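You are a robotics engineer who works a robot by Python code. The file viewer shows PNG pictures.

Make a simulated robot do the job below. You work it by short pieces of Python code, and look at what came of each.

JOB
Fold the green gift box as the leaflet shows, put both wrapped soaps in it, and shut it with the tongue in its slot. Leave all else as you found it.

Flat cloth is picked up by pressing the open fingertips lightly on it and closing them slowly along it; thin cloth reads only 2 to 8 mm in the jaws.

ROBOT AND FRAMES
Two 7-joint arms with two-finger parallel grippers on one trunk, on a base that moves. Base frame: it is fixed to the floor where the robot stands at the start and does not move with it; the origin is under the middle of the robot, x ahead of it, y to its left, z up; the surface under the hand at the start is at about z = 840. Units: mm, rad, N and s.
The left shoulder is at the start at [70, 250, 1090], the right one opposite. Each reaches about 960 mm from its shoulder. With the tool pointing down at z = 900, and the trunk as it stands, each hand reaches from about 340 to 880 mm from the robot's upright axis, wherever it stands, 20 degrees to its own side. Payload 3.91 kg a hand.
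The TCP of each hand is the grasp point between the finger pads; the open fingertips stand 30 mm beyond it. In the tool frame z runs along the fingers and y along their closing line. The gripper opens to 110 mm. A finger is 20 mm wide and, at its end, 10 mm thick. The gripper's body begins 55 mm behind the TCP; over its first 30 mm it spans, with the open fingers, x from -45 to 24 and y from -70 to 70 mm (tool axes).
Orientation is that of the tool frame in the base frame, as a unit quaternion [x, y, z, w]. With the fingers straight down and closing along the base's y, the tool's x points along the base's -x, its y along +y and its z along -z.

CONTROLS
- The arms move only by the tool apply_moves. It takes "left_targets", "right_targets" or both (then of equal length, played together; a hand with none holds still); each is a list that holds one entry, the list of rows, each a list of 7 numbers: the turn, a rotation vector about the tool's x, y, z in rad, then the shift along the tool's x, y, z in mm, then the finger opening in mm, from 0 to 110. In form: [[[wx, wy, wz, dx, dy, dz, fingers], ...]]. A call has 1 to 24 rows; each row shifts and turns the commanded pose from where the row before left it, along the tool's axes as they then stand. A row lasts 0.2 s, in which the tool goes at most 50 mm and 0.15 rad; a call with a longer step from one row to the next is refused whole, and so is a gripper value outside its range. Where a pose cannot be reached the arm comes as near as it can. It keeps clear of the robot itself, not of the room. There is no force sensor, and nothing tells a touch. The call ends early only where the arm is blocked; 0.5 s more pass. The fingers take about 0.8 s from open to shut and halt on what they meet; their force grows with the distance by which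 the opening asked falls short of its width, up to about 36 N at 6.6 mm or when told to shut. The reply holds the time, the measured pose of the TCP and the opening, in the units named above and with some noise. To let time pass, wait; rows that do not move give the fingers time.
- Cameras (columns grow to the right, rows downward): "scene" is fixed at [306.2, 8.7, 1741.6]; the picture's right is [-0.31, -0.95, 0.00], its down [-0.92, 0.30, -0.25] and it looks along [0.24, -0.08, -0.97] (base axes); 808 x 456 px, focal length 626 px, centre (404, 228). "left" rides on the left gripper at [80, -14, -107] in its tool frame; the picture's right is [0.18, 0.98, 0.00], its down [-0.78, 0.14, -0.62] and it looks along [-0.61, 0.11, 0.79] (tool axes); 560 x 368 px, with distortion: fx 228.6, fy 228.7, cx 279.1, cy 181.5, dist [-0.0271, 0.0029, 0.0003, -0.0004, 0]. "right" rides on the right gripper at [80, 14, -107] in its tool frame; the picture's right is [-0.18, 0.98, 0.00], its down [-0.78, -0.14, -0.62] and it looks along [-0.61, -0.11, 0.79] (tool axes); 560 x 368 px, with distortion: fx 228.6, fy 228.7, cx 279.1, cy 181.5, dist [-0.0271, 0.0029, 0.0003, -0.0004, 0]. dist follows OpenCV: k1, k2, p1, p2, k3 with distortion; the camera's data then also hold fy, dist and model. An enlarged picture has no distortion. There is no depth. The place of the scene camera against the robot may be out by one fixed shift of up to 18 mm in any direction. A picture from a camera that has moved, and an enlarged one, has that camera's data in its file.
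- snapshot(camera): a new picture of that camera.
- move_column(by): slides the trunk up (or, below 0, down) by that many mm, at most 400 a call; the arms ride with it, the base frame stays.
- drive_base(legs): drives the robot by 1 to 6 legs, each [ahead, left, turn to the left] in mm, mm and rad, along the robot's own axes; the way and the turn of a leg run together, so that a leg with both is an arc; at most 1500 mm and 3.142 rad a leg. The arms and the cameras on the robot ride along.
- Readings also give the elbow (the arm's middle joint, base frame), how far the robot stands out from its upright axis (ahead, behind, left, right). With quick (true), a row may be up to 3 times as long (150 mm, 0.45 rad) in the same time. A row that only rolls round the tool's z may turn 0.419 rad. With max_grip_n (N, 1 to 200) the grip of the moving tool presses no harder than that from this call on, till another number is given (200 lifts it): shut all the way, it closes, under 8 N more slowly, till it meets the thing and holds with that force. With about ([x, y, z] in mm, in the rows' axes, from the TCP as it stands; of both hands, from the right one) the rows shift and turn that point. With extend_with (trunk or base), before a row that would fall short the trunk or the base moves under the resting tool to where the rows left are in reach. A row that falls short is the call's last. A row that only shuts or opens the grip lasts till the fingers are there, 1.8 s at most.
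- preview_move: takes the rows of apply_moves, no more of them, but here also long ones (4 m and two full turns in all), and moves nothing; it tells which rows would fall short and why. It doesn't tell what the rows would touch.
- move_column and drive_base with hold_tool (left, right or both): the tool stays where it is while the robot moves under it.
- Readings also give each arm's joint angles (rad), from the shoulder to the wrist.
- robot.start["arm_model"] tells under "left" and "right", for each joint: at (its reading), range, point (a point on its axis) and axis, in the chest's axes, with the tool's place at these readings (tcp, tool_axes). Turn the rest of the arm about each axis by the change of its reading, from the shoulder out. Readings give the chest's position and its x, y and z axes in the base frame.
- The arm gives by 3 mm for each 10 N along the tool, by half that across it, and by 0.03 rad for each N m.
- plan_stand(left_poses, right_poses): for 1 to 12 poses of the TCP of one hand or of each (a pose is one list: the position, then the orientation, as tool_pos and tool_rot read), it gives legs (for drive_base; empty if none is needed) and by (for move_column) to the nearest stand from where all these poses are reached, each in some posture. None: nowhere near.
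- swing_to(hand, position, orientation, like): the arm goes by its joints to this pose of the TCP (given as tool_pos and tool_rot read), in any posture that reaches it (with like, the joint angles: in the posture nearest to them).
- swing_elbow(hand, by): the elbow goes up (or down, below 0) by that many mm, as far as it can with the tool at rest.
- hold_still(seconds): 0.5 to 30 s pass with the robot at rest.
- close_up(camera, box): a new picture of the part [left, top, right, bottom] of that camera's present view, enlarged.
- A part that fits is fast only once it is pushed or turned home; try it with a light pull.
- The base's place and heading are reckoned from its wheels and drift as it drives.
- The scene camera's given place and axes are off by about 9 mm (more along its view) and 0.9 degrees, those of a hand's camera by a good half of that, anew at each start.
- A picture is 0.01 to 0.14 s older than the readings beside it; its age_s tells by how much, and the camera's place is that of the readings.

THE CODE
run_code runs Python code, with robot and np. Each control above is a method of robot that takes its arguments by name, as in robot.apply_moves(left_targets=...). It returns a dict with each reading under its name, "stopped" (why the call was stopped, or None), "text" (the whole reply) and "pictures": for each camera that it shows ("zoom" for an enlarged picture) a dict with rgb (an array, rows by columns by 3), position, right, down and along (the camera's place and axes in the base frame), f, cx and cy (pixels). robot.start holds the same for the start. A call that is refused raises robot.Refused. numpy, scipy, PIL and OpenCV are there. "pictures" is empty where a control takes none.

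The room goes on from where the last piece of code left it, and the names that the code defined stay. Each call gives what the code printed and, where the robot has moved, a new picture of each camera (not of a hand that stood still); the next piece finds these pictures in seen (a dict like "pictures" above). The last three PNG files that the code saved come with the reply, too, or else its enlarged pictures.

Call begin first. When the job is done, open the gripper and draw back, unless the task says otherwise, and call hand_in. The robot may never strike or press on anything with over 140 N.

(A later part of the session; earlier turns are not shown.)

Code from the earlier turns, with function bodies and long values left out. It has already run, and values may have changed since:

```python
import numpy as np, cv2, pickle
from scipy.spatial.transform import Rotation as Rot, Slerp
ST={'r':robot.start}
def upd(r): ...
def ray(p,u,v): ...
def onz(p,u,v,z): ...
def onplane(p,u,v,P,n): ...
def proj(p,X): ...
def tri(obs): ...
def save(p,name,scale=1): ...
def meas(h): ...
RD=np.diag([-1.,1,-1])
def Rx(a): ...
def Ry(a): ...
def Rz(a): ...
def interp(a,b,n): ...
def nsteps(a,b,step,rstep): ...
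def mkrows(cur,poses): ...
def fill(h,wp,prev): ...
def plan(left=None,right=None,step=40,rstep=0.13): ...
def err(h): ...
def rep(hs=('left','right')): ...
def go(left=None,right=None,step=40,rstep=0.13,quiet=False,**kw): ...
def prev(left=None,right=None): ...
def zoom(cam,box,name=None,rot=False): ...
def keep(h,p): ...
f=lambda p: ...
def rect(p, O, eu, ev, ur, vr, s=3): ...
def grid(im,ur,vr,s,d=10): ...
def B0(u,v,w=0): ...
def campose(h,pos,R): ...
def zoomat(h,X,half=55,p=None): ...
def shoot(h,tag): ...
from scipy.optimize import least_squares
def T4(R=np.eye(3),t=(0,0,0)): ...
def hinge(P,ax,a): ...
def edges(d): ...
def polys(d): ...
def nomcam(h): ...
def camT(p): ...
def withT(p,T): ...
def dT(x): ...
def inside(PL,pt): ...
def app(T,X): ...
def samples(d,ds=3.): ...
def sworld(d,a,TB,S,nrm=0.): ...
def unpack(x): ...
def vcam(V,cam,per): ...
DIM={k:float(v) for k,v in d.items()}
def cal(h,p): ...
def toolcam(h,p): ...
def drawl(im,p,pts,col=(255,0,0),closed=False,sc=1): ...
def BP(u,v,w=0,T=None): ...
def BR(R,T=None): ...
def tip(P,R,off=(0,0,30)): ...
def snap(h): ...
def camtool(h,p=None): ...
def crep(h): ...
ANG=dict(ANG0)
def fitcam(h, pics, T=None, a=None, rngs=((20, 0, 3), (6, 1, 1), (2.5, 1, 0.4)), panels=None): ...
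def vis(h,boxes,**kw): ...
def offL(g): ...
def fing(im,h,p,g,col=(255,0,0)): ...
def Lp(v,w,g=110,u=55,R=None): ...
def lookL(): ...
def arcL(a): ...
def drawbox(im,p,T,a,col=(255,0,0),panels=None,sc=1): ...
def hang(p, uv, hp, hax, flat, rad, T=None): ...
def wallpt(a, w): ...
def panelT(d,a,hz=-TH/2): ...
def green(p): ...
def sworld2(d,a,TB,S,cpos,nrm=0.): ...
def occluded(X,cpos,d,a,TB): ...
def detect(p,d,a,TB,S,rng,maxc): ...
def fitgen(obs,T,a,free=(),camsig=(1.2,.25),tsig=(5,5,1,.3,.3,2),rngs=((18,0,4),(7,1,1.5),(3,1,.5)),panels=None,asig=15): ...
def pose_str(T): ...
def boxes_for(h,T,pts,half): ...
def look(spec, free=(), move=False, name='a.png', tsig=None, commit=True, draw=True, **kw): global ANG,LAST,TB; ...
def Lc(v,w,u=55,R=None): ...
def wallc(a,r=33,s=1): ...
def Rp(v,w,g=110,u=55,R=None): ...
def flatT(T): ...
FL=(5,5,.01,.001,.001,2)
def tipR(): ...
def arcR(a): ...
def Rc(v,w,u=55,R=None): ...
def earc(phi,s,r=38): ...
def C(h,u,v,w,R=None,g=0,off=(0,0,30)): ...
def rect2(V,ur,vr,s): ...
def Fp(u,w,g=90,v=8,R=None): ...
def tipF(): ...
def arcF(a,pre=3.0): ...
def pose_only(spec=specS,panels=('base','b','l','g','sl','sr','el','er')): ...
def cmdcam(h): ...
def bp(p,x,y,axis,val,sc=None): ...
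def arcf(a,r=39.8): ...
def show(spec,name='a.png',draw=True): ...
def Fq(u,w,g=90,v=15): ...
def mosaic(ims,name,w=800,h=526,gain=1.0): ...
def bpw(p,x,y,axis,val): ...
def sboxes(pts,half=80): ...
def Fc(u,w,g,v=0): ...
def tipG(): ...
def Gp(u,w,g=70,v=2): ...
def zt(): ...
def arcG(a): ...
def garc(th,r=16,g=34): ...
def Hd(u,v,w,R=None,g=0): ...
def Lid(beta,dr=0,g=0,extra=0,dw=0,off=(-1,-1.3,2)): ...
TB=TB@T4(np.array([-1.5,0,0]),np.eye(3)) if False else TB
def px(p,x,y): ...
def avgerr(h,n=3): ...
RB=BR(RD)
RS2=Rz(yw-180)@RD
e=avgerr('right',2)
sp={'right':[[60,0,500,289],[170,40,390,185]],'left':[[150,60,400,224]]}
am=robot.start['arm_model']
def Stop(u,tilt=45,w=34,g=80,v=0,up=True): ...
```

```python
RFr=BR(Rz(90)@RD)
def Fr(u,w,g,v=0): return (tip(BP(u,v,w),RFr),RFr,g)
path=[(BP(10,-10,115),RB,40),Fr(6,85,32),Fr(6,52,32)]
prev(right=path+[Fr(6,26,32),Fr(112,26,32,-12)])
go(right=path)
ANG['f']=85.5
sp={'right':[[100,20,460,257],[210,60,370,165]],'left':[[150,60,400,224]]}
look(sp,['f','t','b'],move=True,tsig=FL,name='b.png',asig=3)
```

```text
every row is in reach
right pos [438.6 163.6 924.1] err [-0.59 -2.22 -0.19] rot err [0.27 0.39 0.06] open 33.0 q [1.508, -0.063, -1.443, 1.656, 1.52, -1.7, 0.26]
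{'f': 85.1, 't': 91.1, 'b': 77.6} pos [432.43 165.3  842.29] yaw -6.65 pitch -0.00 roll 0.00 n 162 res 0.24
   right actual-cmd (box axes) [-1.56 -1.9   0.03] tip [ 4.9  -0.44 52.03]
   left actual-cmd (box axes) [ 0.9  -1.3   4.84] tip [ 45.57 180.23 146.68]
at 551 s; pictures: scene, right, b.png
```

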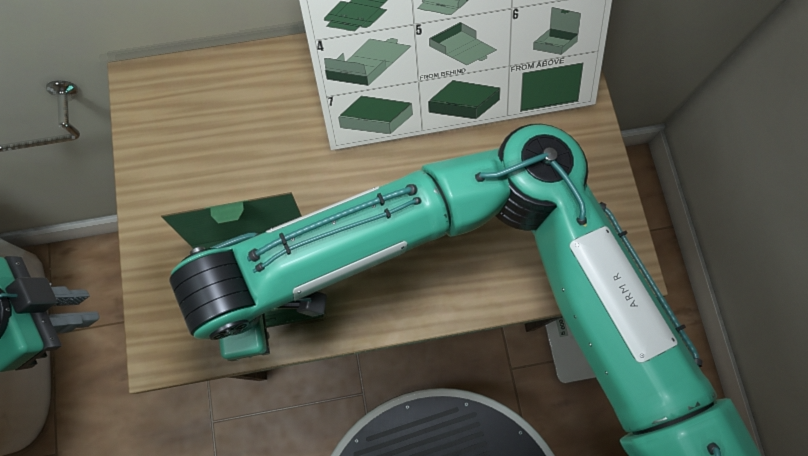

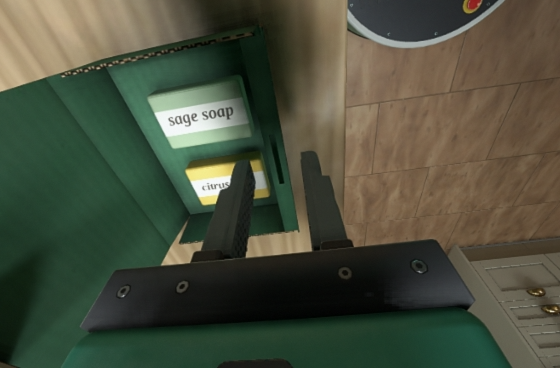

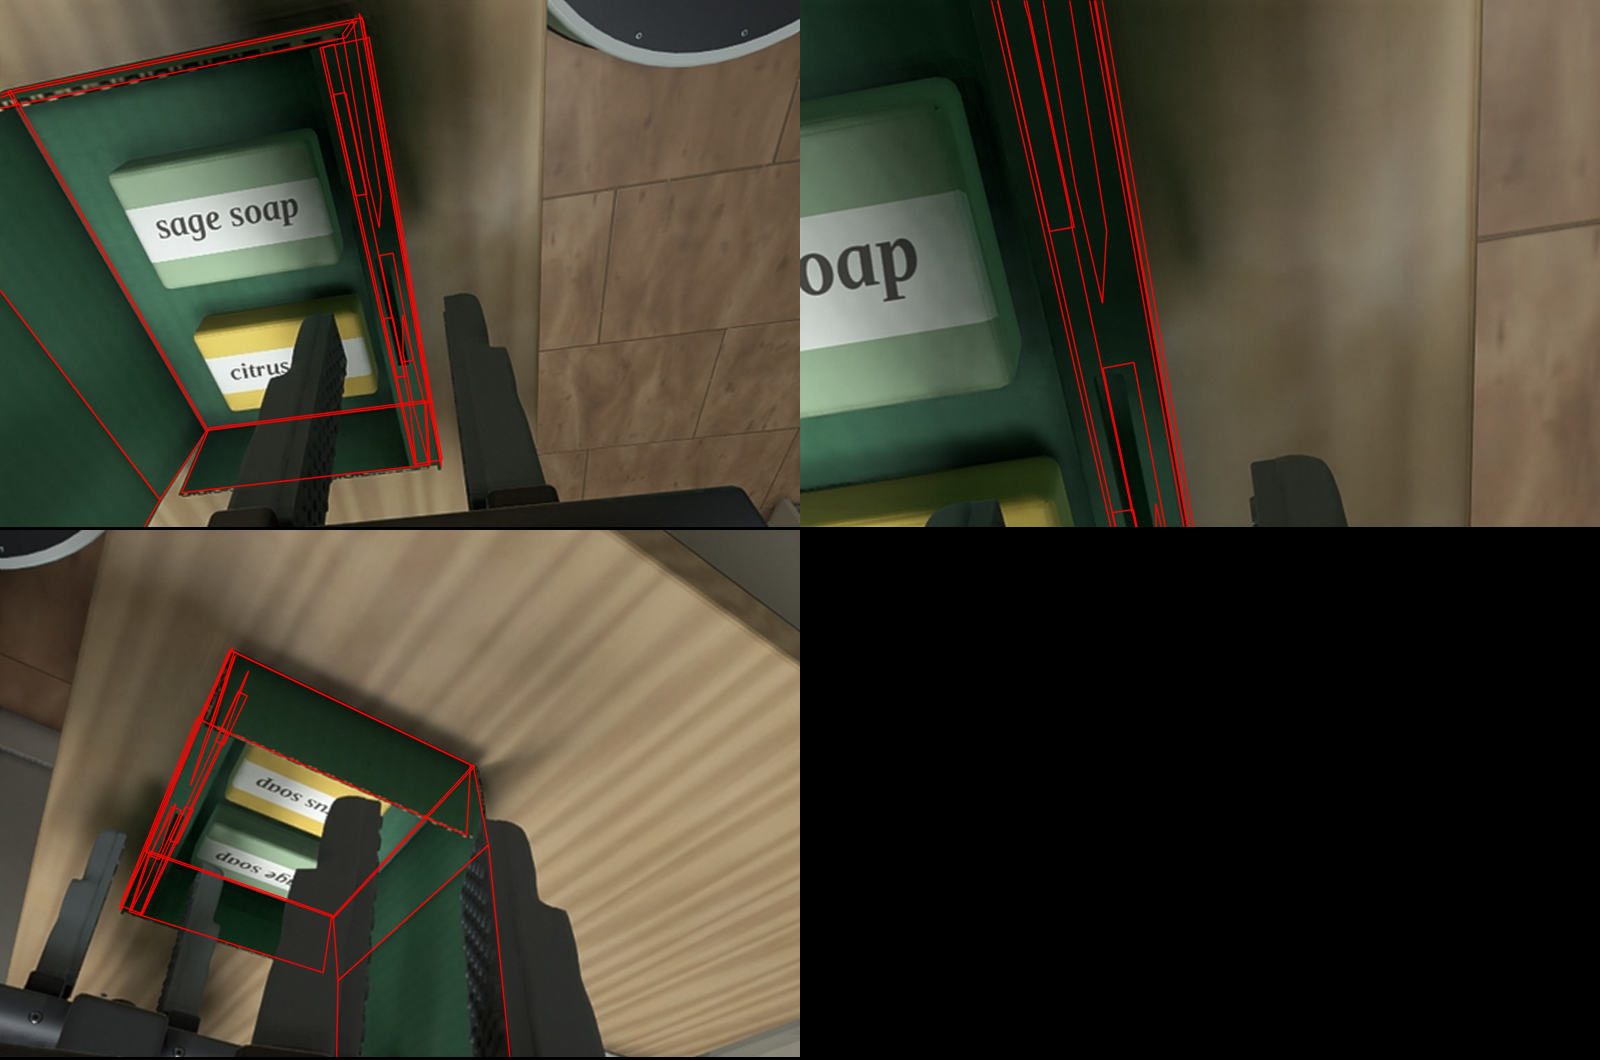

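```python
TB=T4(np.array([433.6,166.3,842.29]),Rz(-6.6)) if False else TB
TB=np.eye(4); TB[:3,:3]=Rz(-6.6); TB[:3,3]=[433.6,166.3,842.29]; ANG.update(f=86.5,t=91,b=79.1,l=5.6)
RFr=BR(Rz(90)@RD)
go(right=[Fr(6.5,45,30,1.5),Fr(6.5,25,28,1.5)],step=10)
go(right=[Fr(6.5,25,20,1.5),Fr(6.5,25,12,1.5),Fr(6.5,25,12,1.5),Fr(6.5,25,12,1.5),Fr(6.5,25,12,1.5)],max_grip_n=8)
go(right=[Fr(12,25,12,1),Fr(30,25,12,-1)],step=6)
zr=zoom('right',[100,20,460,257]); mosaic([zr['rgb'],zoom('left',[150,60,400,224])['rgb']],'a.png')
```

```text
right pos [440.1 166.4 896.9] err [-0.13 -0.64 -0.39] rot err [ 0.27  0.39 -0.05] open 28.9 q [1.499, -0.065, -1.497, 1.649, 1.506, -1.648, 0.255]
right pos [440.6 167.4 897.6] err [0.37 0.36 0.31] rot err [-0.32  0.02 -0.21] open 14.1 q [1.501, -0.068, -1.501, 1.646, 1.504, -1.653, 0.255]
right pos [462.3 160.4 897.3] err [-0.99 -1.46  0.01] rot err [-0.32  0.02 -0.21] open 14.0 q [1.503, -0.051, -1.496, 1.602, 1.503, -1.653, 0.197]
at 555 s; pictures: scene, right, a.png
```

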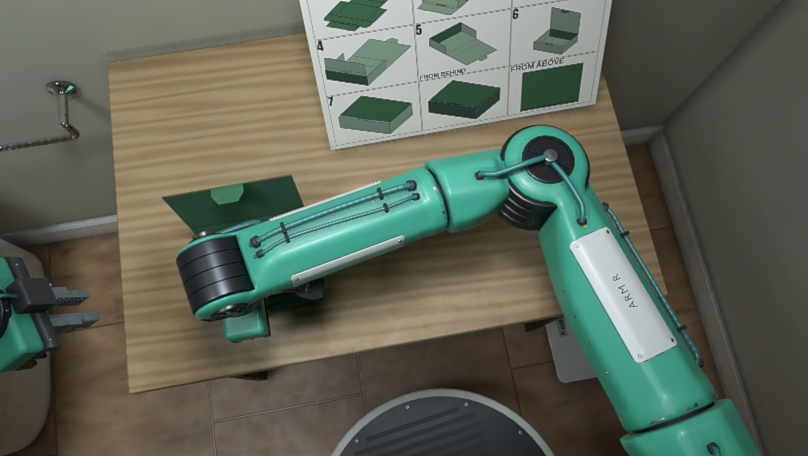

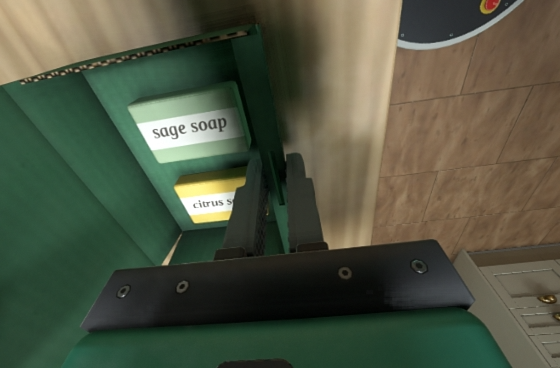

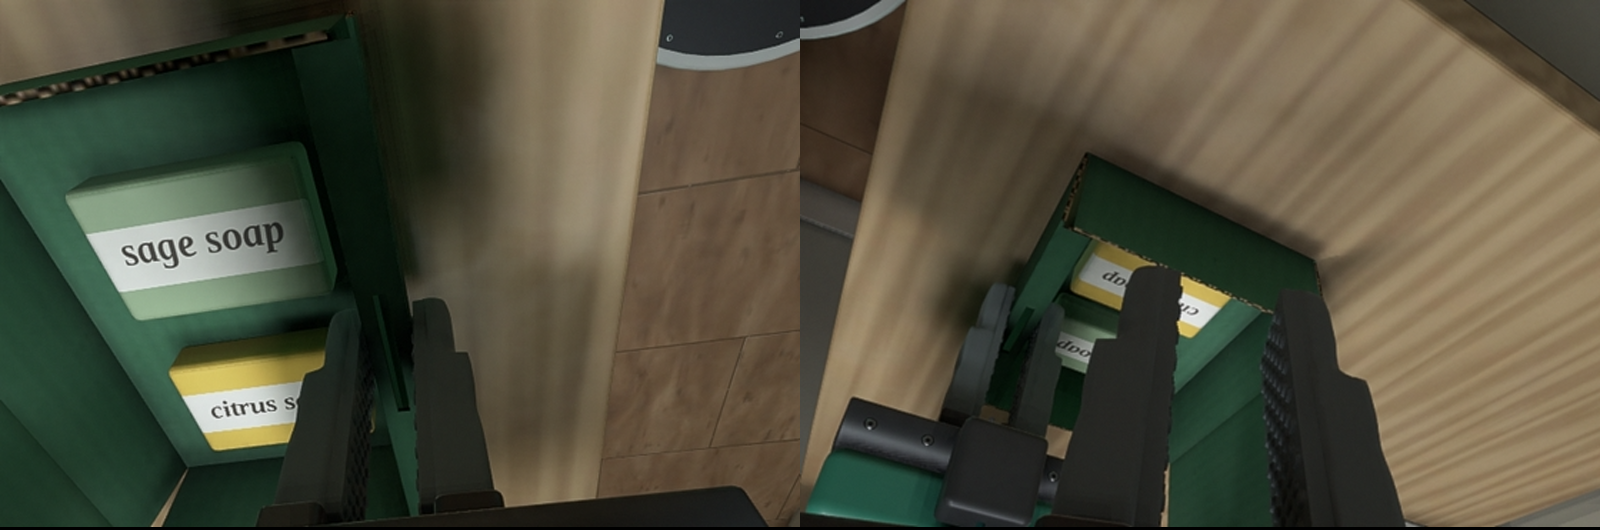

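```python
go(right=[Fr(108,25,12,-8)],step=10)
upd(robot.hold_still(seconds=20))
go(right=[Fr(108,25,18,-8),Fr(108,25,26,-8),Fr(108,25,26,-8),Fr(108,25,26,-8),Fr(108,55,26,-8),Fr(100,90,26,-60),Fr(110,90,26,-150)],step=20,max_grip_n=200)
TB[:3,3]=BP(101.5,-9.5,0)
ANG['f']=88
look({'left':[[150,60,450,257]],'right':[[130,100,430,297]],'scene':sboxes([(70,0,30)],90)},['f','t','b','l','g'],move=True,tsig=FL,name='b.png',asig=3)
```

```text
right pos [539.3 143.8 897. ] err [-0.66 -2.14 -0.29] rot err [-0.32  0.02 -0.05] open 13.6 q [1.503, -0.023, -1.485, 1.429, 1.489, -1.649, -0.007]
right pos [524.6   2.1 962.2] err [-1.03 -2.55 -0.09] rot err [ 0.24 -0.09 -0.13] open 25.5 q [1.555, 0.321, -1.375, 1.768, 1.59, -1.756, -0.007]
{'f': 84.3, 't': 90.1, 'b': 79.2, 'l': 5.1, 'g': 87.5} pos [532.42 144.04 842.29] yaw -6.70 pitch 0.00 roll -0.00 n 326 res 0.21
   left actual-cmd (box axes) [ 0.7  -0.68  5.12] tip [-56.54 190.33 146.96]
   right actual-cmd (box axes) [ 0.24 -2.25  0.17] tip [   9.8  -141.38   90.17]
at 581 s; pictures: scene, right, b.png
```

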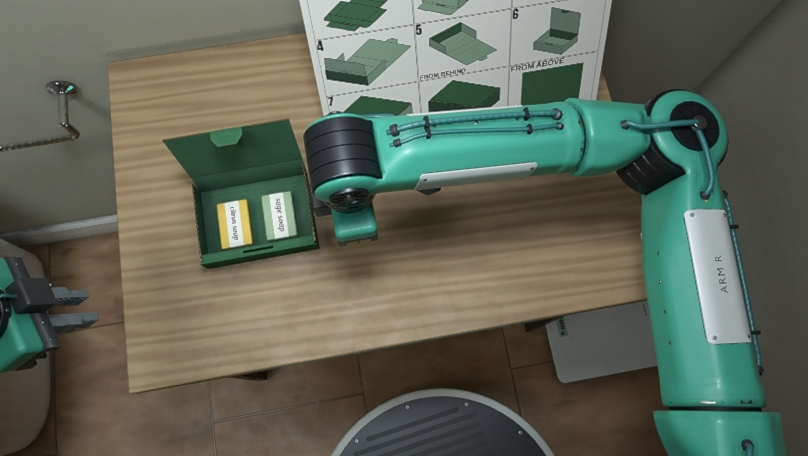

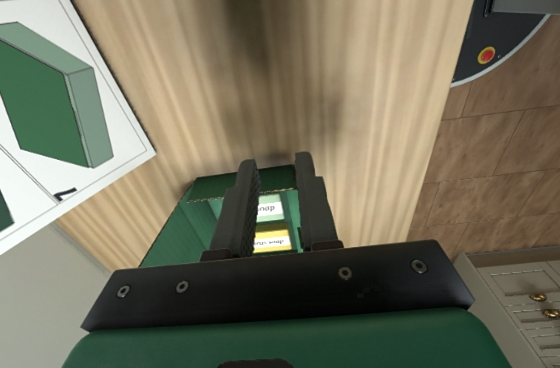

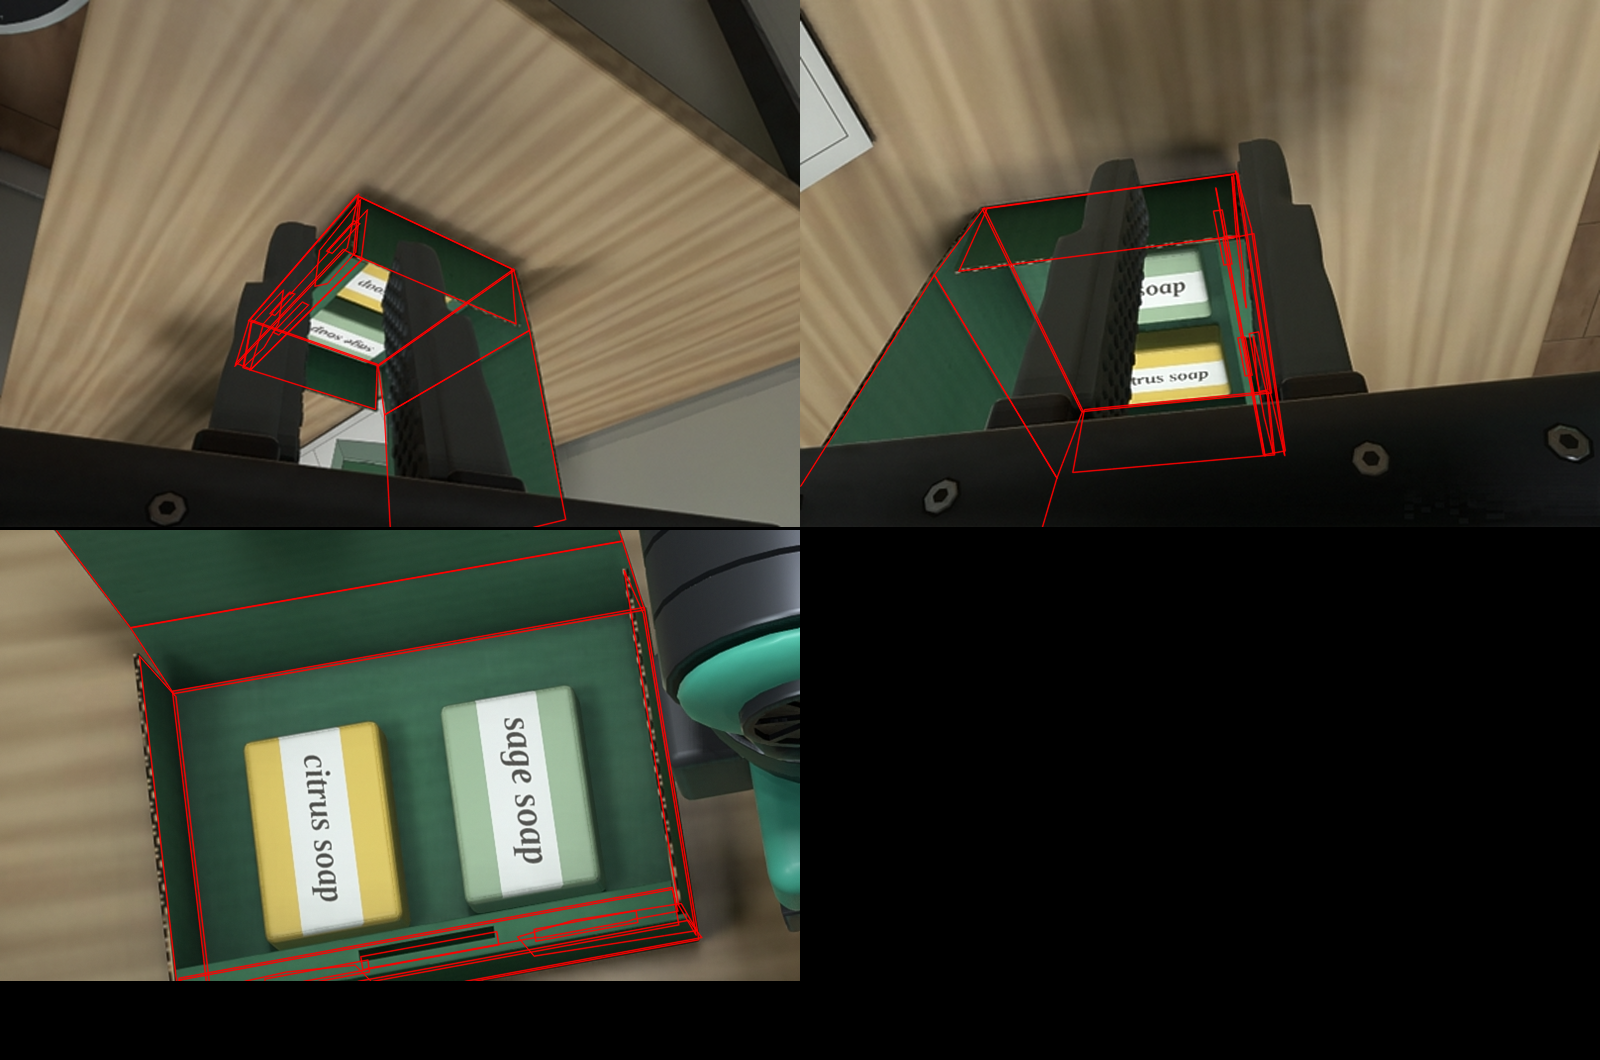

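```python
ANG['f']=88; ANG['t']=91
def Stop(u,tilt=45,w=34,g=80,v=0,up=True):
    R=BR(Ry(-tilt)@(Rz(180) if up else np.eye(3))@RD)
    return (tip(BP(u,v,w),R,(10,0,30) if up else (-10,0,30)),R,g)
print(TB[:3,:3].T@Stop(0)[1])
for t,up in ((45,True),(45,False),(35,True),(35,False)):
    print(t,up); prev(left=[Stop(-25,t,w=60,up=up),Stop(-3,t,up=up)])
# own IK
M=am['left']; r=ST['r']
def fk(q,h='left',dz=0):
    M=am[h]; T=np.eye(4); pts=[]
    for i in range(7):
        a=np.array(M['axis'][i]); p=np.array(M['point'][i]); Rr=Rot.from_rotvec(a*(q[i]-M['at'][i])).as_matrix()
        A=np.eye(4); A[:3,:3]=Rr; A[:3,3]=p-Rr@p; pts.append(app(T,p)); T=T@A
    c=np.array(ST['r']['chest position'])+[0,0,dz]; Rc=np.array(ST['r']['chest axes']).T
    return c+Rc@app(T,np.array(M['tcp'])), Rc@T[:3,:3]@np.array(M['tool_axes']).T, np.array(pts)@Rc.T+c
print(fk(r['left_joint angles'])[0], r['left_tool_pos'])
def iks(P,R,h='left',dz=0,n=25):
    lo,hi=np.array(am[h]['range']).T; out=[]; rng=np.random.default_rng(0)
    for k in range(n):
        f=lambda q:np.concatenate([(fk(q,h,dz)[0]-P)/10,Rot.from_matrix(fk(q,h,dz)[1]@R.T).as_rotvec()*30,0.02*((q-(lo+hi)/2)/((hi-lo)/2))**4])
        s=least_squares(f,lo+(hi-lo)*rng.uniform(.1,.9,7),bounds=(lo,hi),max_nfev=80)
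        if np.linalg.norm(s.fun[:6])<.05 and not any(np.linalg.norm(s.x-o)<.3 for o in out): out.append(s.x)
    for q in out: print(np.round(q,2),'elbow',fk(q,h,dz)[2][3].round(),'margin %.2f'%min((q-lo).min(),(hi-q).min()))
    return out
for dz in (0,80):
    print('dz',dz); iks(*Stop(-10,45)[:2],dz=dz,n=12)
```

```text
[[ 0.71 -0.    0.71]
 [-0.   -1.   -0.  ]
 [ 0.71 -0.   -0.71]]
45 True
every row is in reach
45 False
left hand would fall short: row 1, 2 (row 1: joint 2, 7 at its end (1 is at the shoulder); short by 121.0 mm and 0.698 rad; another posture of the arm reaches the last pose; with extend_with the robot looks for a place from which the rows are in reach)
35 True
every row is in reach
35 False
left hand would fall short: row 1, 2 (row 1: joint 2, 7 at its end (1 is at the shoulder); short by 118.0 mm and 0.663 rad; another posture of the arm reaches the last pose; with extend_with the robot looks for a place from which the rows are in reach)
[ 491.68  347.79 1017.08] [494.7, 350.4, 1015.1]
dz 0
[ 1.99  0.68 -2.24  2.42 -2.51  1.2   1.92] elbow [ 369.  488. 1204.] margin 0.09
[ 0.42  0.35 -0.53  2.42  0.18 -1.88 -2.55] elbow [241. 377. 746.] margin 0.09
[-1.09  2.51  0.83  2.42 -2.51  1.16  1.98] elbow [ 369.  475. 1226.] margin 0.06
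[ 0.74  0.67 -0.89  2.42 -2.73  1.75  1.04] elbow [296. 486. 854.] margin 0.09
[ 1.22  0.83 -1.42  2.42  0.56 -1.55 -1.73] elbow [337. 532. 991.] margin 0.09
[ 1.46  0.84 -1.67  2.42  0.6  -1.46 -1.59] elbow [ 350.  534. 1052.] margin 0.09
[ 0.19 -0.31 -0.17  2.42  2.86  1.84 -0.19] elbow [160. 124. 716.] margin 0.00
[ 0.97  0.78 -1.14  2.42 -2.64  1.65  1.24] elbow [319. 518. 923.] margin 0.09
[ 1.56  0.83 -1.78  2.42 -2.53  1.42  1.61] elbow [ 355.  531. 1078.] margin 0.09
dz 80
[ 1.8   0.62 -2.33  2.35  0.4  -1.22 -1.11] elbow [ 397.  471. 1229.] margin 0.16
[ 0.23  0.4  -0.56  2.35  0.06 -1.63 -2.55] elbow [170. 394. 805.] margin 0.16
[ 1.24  0.83 -1.7   2.35 -2.78  1.41  1.55] elbow [ 339.  531. 1071.] margin 0.08
[ 0.89  0.81 -1.31  2.35 -2.84  1.49  1.31] elbow [297. 527. 986.] margin 0.02
[ 0.82  0.8  -1.24  2.35  0.29 -1.51 -1.88] elbow [288. 523. 971.] margin 0.16
[ 1.05  0.83 -1.49  2.35  0.33 -1.46 -1.72] elbow [ 317.  532. 1024.] margin 0.16
at 581 s; pictures: scene
```

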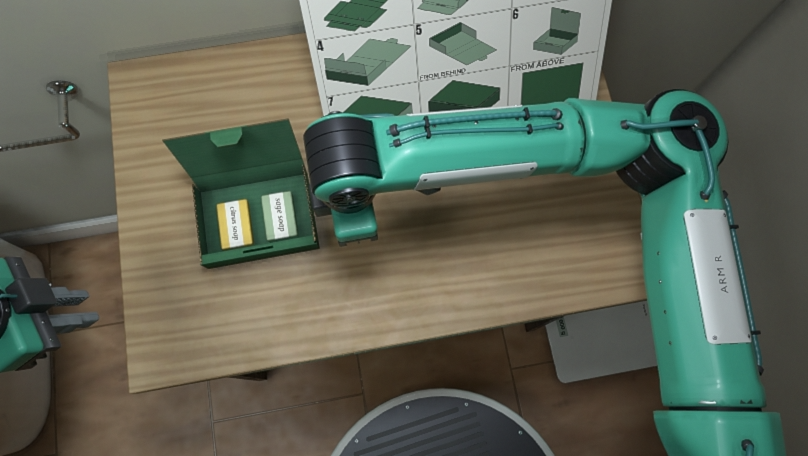

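```python
RP=BR(Rz(90)@Ry(-28)@RD)
def Pu(u,w,v=0,R=None,g=0): return Hd(u,v,w,RP if R is None else R,g)
lp=[Stop(-45,40,w=120,v=110,g=60),Stop(-30,40,w=75,v=0),Stop(-16,40,w=40)]
prev(left=lp)
go(right=[Pu(20,100,-150)],quiet=True)
go(left=lp)
print(ST['r']['left_elbow'])
look({'left':[[100,20,460,257],[200,90,360,195]],'right':[[100,60,460,297]],'scene':sboxes([(70,0,30)],100)},['f','t','b','l','g'],move=True,tsig=FL,name='b.png',asig=2)
```

```text
every row is in reach
left pos [490.8 150.2 902.4] err [1.03 1.14 3.56] rot err [ 0.11 -0.07  0.03] open 79.6 q [-1.002, 2.513, 0.819, 2.424, -2.351, 1.089, 1.923]
[357.3, 471.7, 1254.3]
{'f': 87.2, 't': 87.9, 'b': 78.6, 'l': 6.0, 'g': 87.5} pos [532.17 144.3  842.29] yaw -6.72 pitch 0.00 roll -0.00 n 376 res 0.30
   left actual-cmd (box axes) [-1.21  1.28  4.05] tip [-24.6    1.09  37.62]
   right actual-cmd (box axes) [-1.4  -4.15  2.29] tip [  18.92 -145.52  106.99]
at 588 s; pictures: scene, right, left, b.png
```

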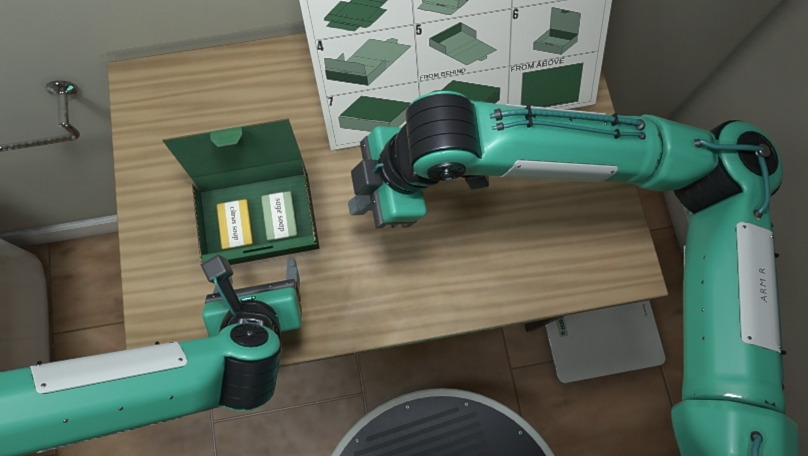

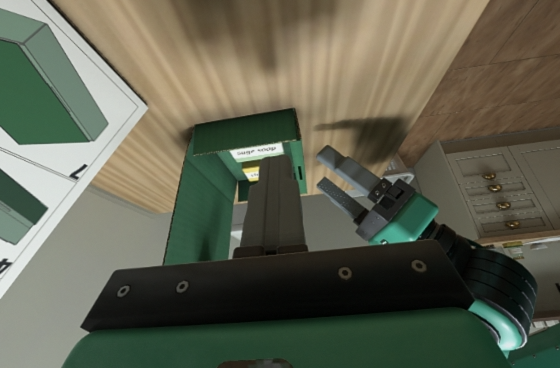

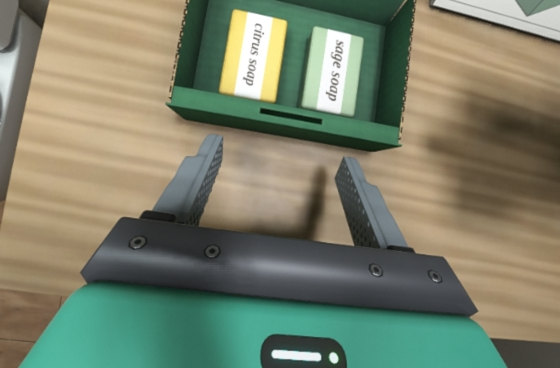

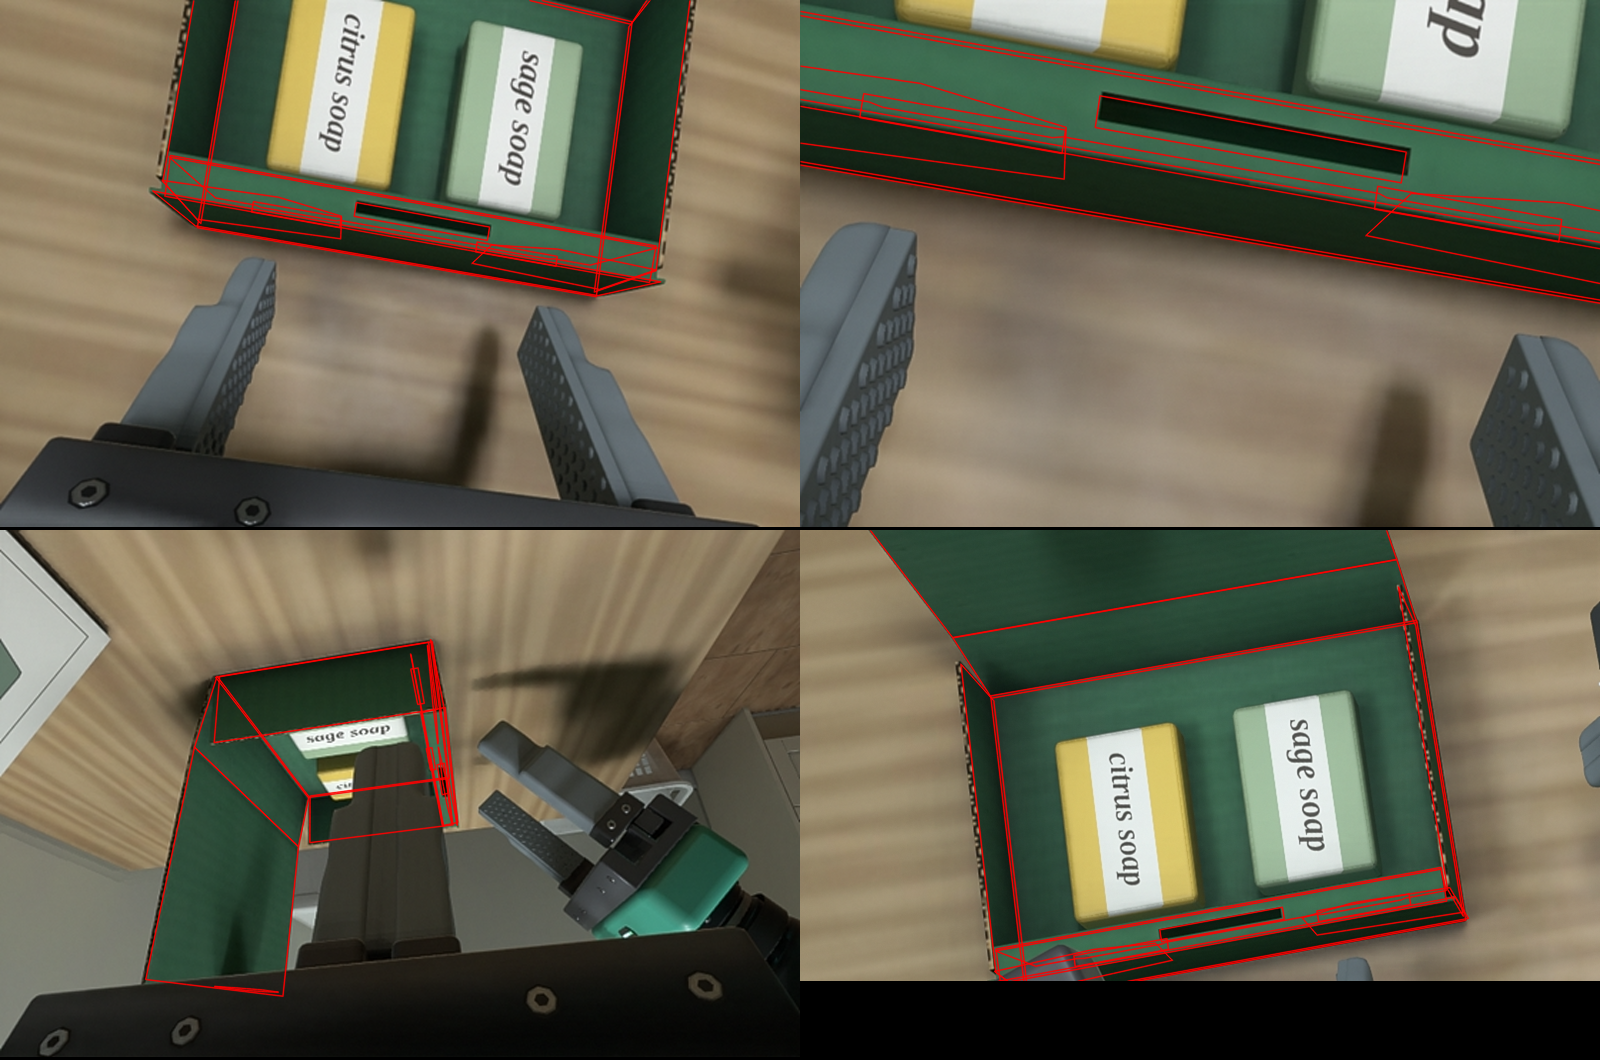

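```python
ANG['f']=87.8; ANG['t']=90
oR=np.array([-1.5,-2.5,1.0])
def Pl(phi,d,b=91.6,v=0):
    H=np.array([120.1+44.7*np.cos(np.radians(b)),44.7*np.sin(np.radians(b))]); t=np.radians(phi)
    c=H+d*np.array([np.cos(t),np.sin(t)])+1.5*np.array([np.sin(t),-np.cos(t)])
    return Pu(c[0]+9-oR[0],c[1]-oR[2],v-oR[1])
rp=[Pu(60,185,-100),Pu(170,190,0),Pu(168,106,2.5)]
prev(right=rp+[Pl(100,60),Pl(135,55),Pl(165,50)])
go(left=[Stop(-8,40,w=29.5,v=-1.3),Stop(-2.5,40,w=29.5,v=-1.3)],step=6)
go(right=rp)
go(right=[Pu(150,106,2.5),Pu(130,106,2.5),Pl(102,61)],step=8)
ANG['b']=89;ANG['l']=13
spc={'left':[[100,20,460,257]],'right':[[60,30,460,293]],'scene':sboxes([(70,0,30)],100)}
look(spc,['b','l'],move=True,tsig=(3,3,.3,.2,1,1),name='b.png',asig=8,commit=False)
```

```text
every row is in reach
left pos [502.9 148.2 890.4] err [0.13 1.75 2.06] rot err [ 0.15  0.03 -0.06] open 79.6 q [-1.037, 2.529, 0.813, 2.382, -2.375, 1.073, 1.922]
right pos [697.6 118.8 978.3] err [-1.09 -3.1  -1.17] rot err [-0.04  0.12 -0.12] open 0.1 q [1.51, 0.075, -1.253, 1.105, 1.581, -1.381, -0.45]
right pos [648.1 126.1 978.9] err [-1.07 -1.64  1.77] rot err [-0.12  0.04 -0.14] open 0.1 q [1.478, 0.127, -1.262, 1.312, 1.539, -1.365, -0.3]
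{'b': 78.4, 'l': 27.9} pos [529.51 145.01 841.86] yaw -7.51 pitch -0.74 roll 0.44 n 369 res 0.36
   left actual-cmd (box axes) [-0.37  2.15  2.47] tip [-7.32  0.43 26.2 ]
   right actual-cmd (box axes) [-0.77 -1.12  1.5 ] tip [121.55  12.51 108.74]
at 593 s; pictures: scene, right, left, b.png
```

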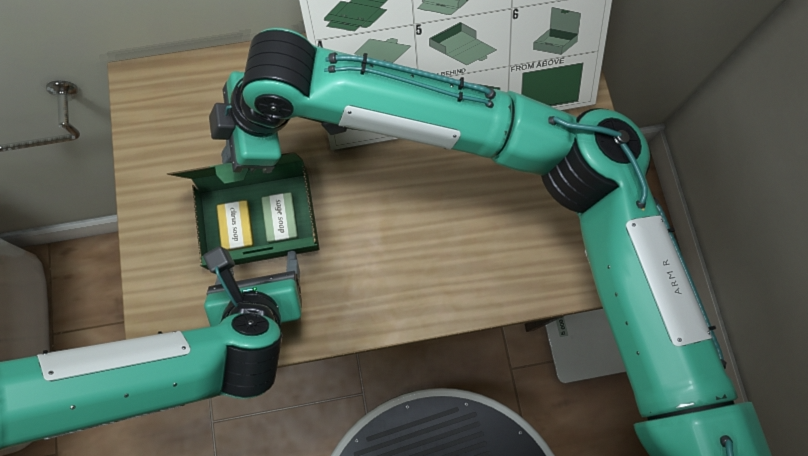

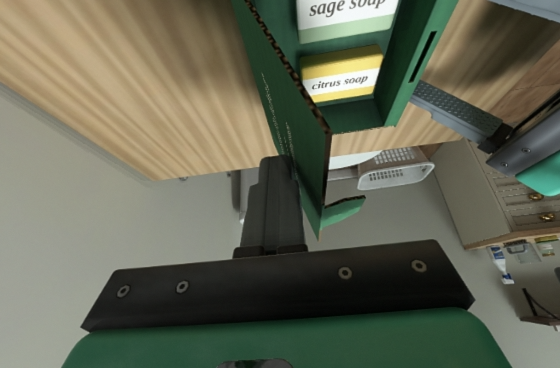

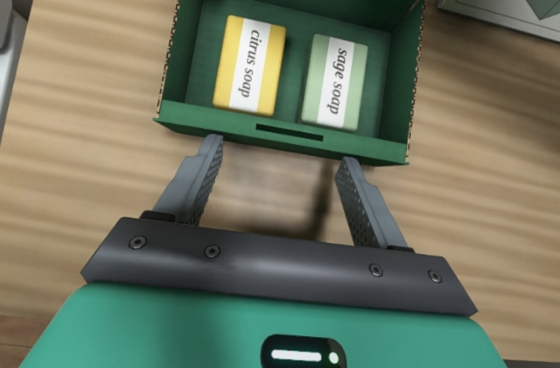

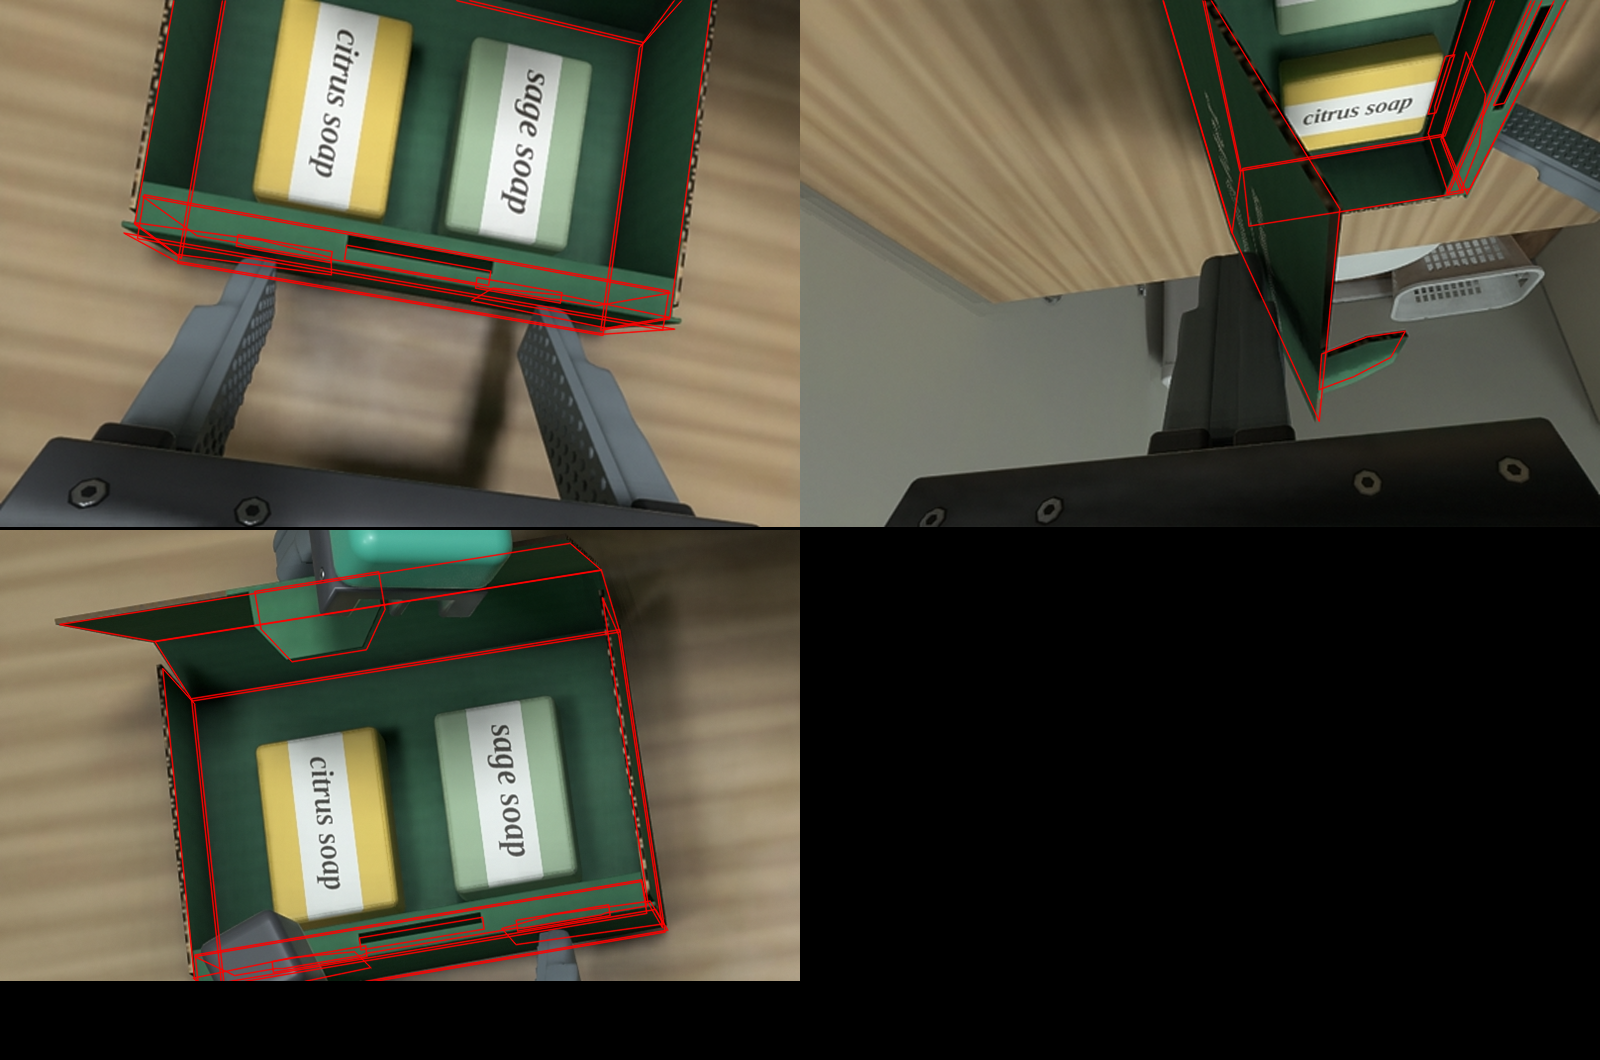

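```python
TB=np.eye(4); TB[:3,:3]=Rz(-7.3); TB[:3,3]=[530,145,842.29]
ANG.update(b=79,l=28,f=90.5)
go(right=[Pl(p,60,82) for p in (110,116,123,130,136)],step=8)
ANG.update(b=82,l=54)
look(spc,['b','l','f'],move=True,tsig=(3,3,.3,.2,1,1),name='b.png',asig=6,commit=False)
```

```text
right pos [623.2 128.1 960.6] err [-0.44 -2.13  1.1 ] rot err [-0.12  0.04 -0.14] open 0.1 q [1.445, 0.154, -1.276, 1.414, 1.506, -1.344, -0.23]
{'b': 84.1, 'l': 48.2, 'f': 81.9} pos [529.97 144.33 842.06] yaw -7.11 pitch -0.35 roll -0.04 n 311 res 0.25
   left actual-cmd (box axes) [-0.88  1.33  2.82] tip [-8.7   0.23 26.17]
   right actual-cmd (box axes) [-0.28 -0.99  1.64] tip [94.88 10.56 91.98]
at 595 s; pictures: scene, right, b.png
```

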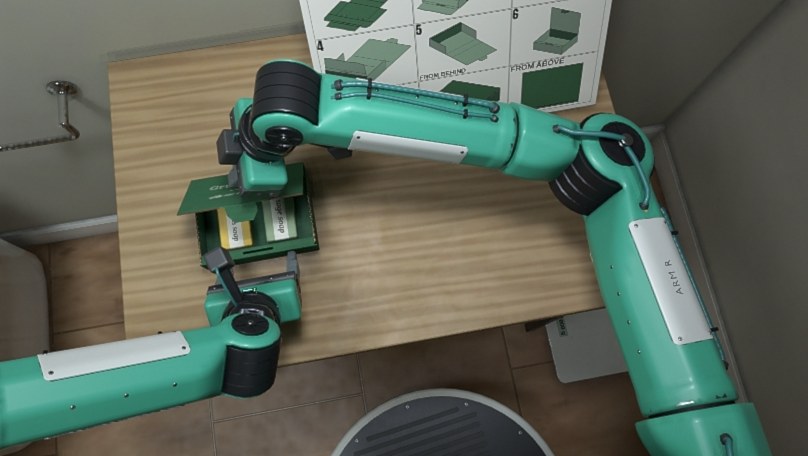

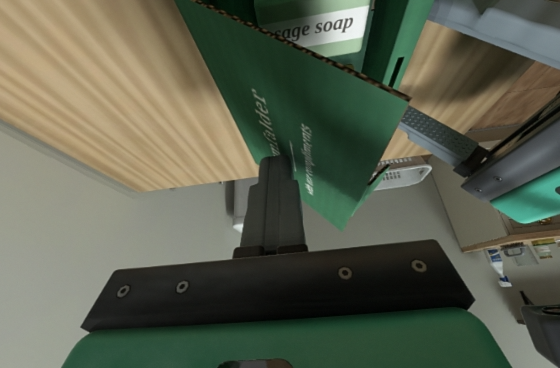

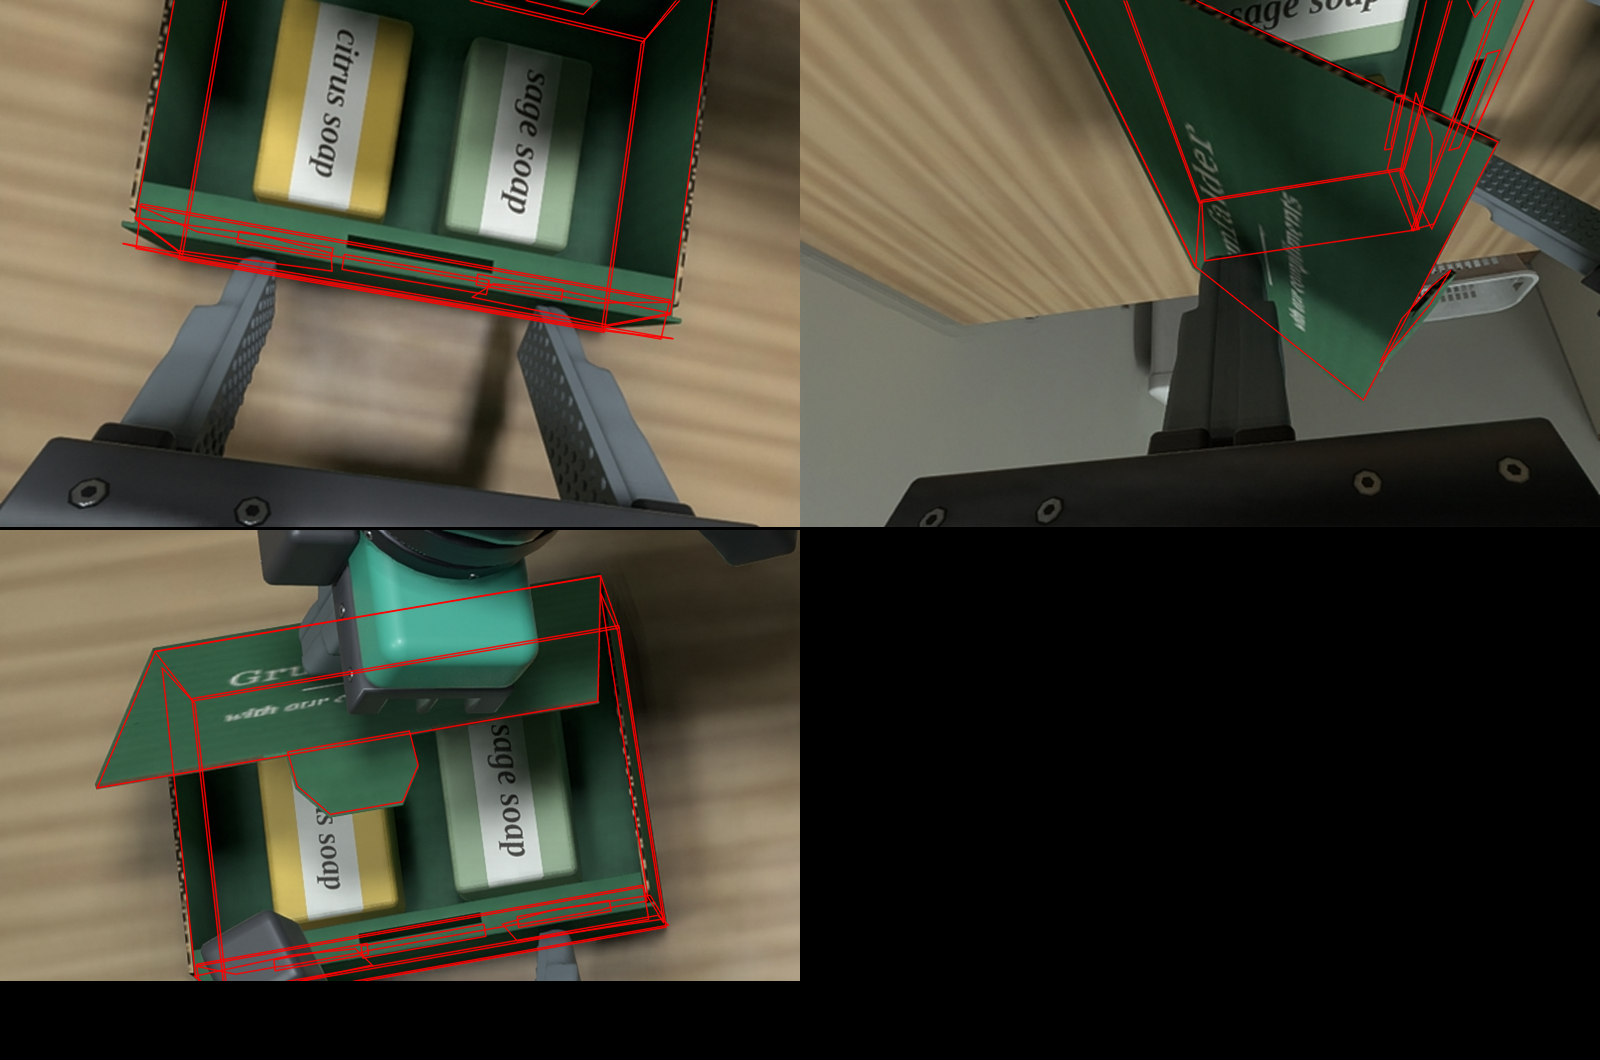

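```python
TB=np.eye(4); TB[:3,:3]=Rz(-7.15); TB[:3,3]=[530,144.5,842.29]
oR=np.array([-0.4,-1.0,1.6+1.5])
go(right=[Pl(136,52,82),Pl(141,44,80),Pl(148,35,78),Pl(156,28,76)],step=5)
ANG.update(b=78,l=76,f=90.5)
PN=['base','sl','sr','b','l','g']
print(polys(DIM).keys())
spc={'left':[[100,0,460,237]],'right':[[60,0,460,263]],'scene':sboxes([(70,0,30)],100)}
look(spc,['b','l'],move=True,tsig=(2,2,.3,.2,.5,1),name='b.png',asig=6,commit=False,panels=PN)
```

```text
right pos [642.7 121.3 928.5] err [-1.26 -4.62  2.  ] rot err [-0.03  0.27 -0.08] open 0.1 q [1.408, 0.152, -1.3, 1.353, 1.499, -1.304, -0.3]
dict_keys(['base', 'sl', 'el', 'sr', 'er', 'f', 't', 'i', 'b', 'l', 'g'])
{'b': 84.4, 'l': 64.7} pos [530.12 144.51 842.02] yaw -7.05 pitch -0.59 roll -0.02 n 331 res 0.18
   left actual-cmd (box axes) [-2.59  1.33  3.3 ] tip [-10.51   0.08  26.67]
   right actual-cmd (box axes) [-0.85 -2.47  3.54] tip [114.83   6.96  60.26]
at 597 s; pictures: scene, right, b.png
```

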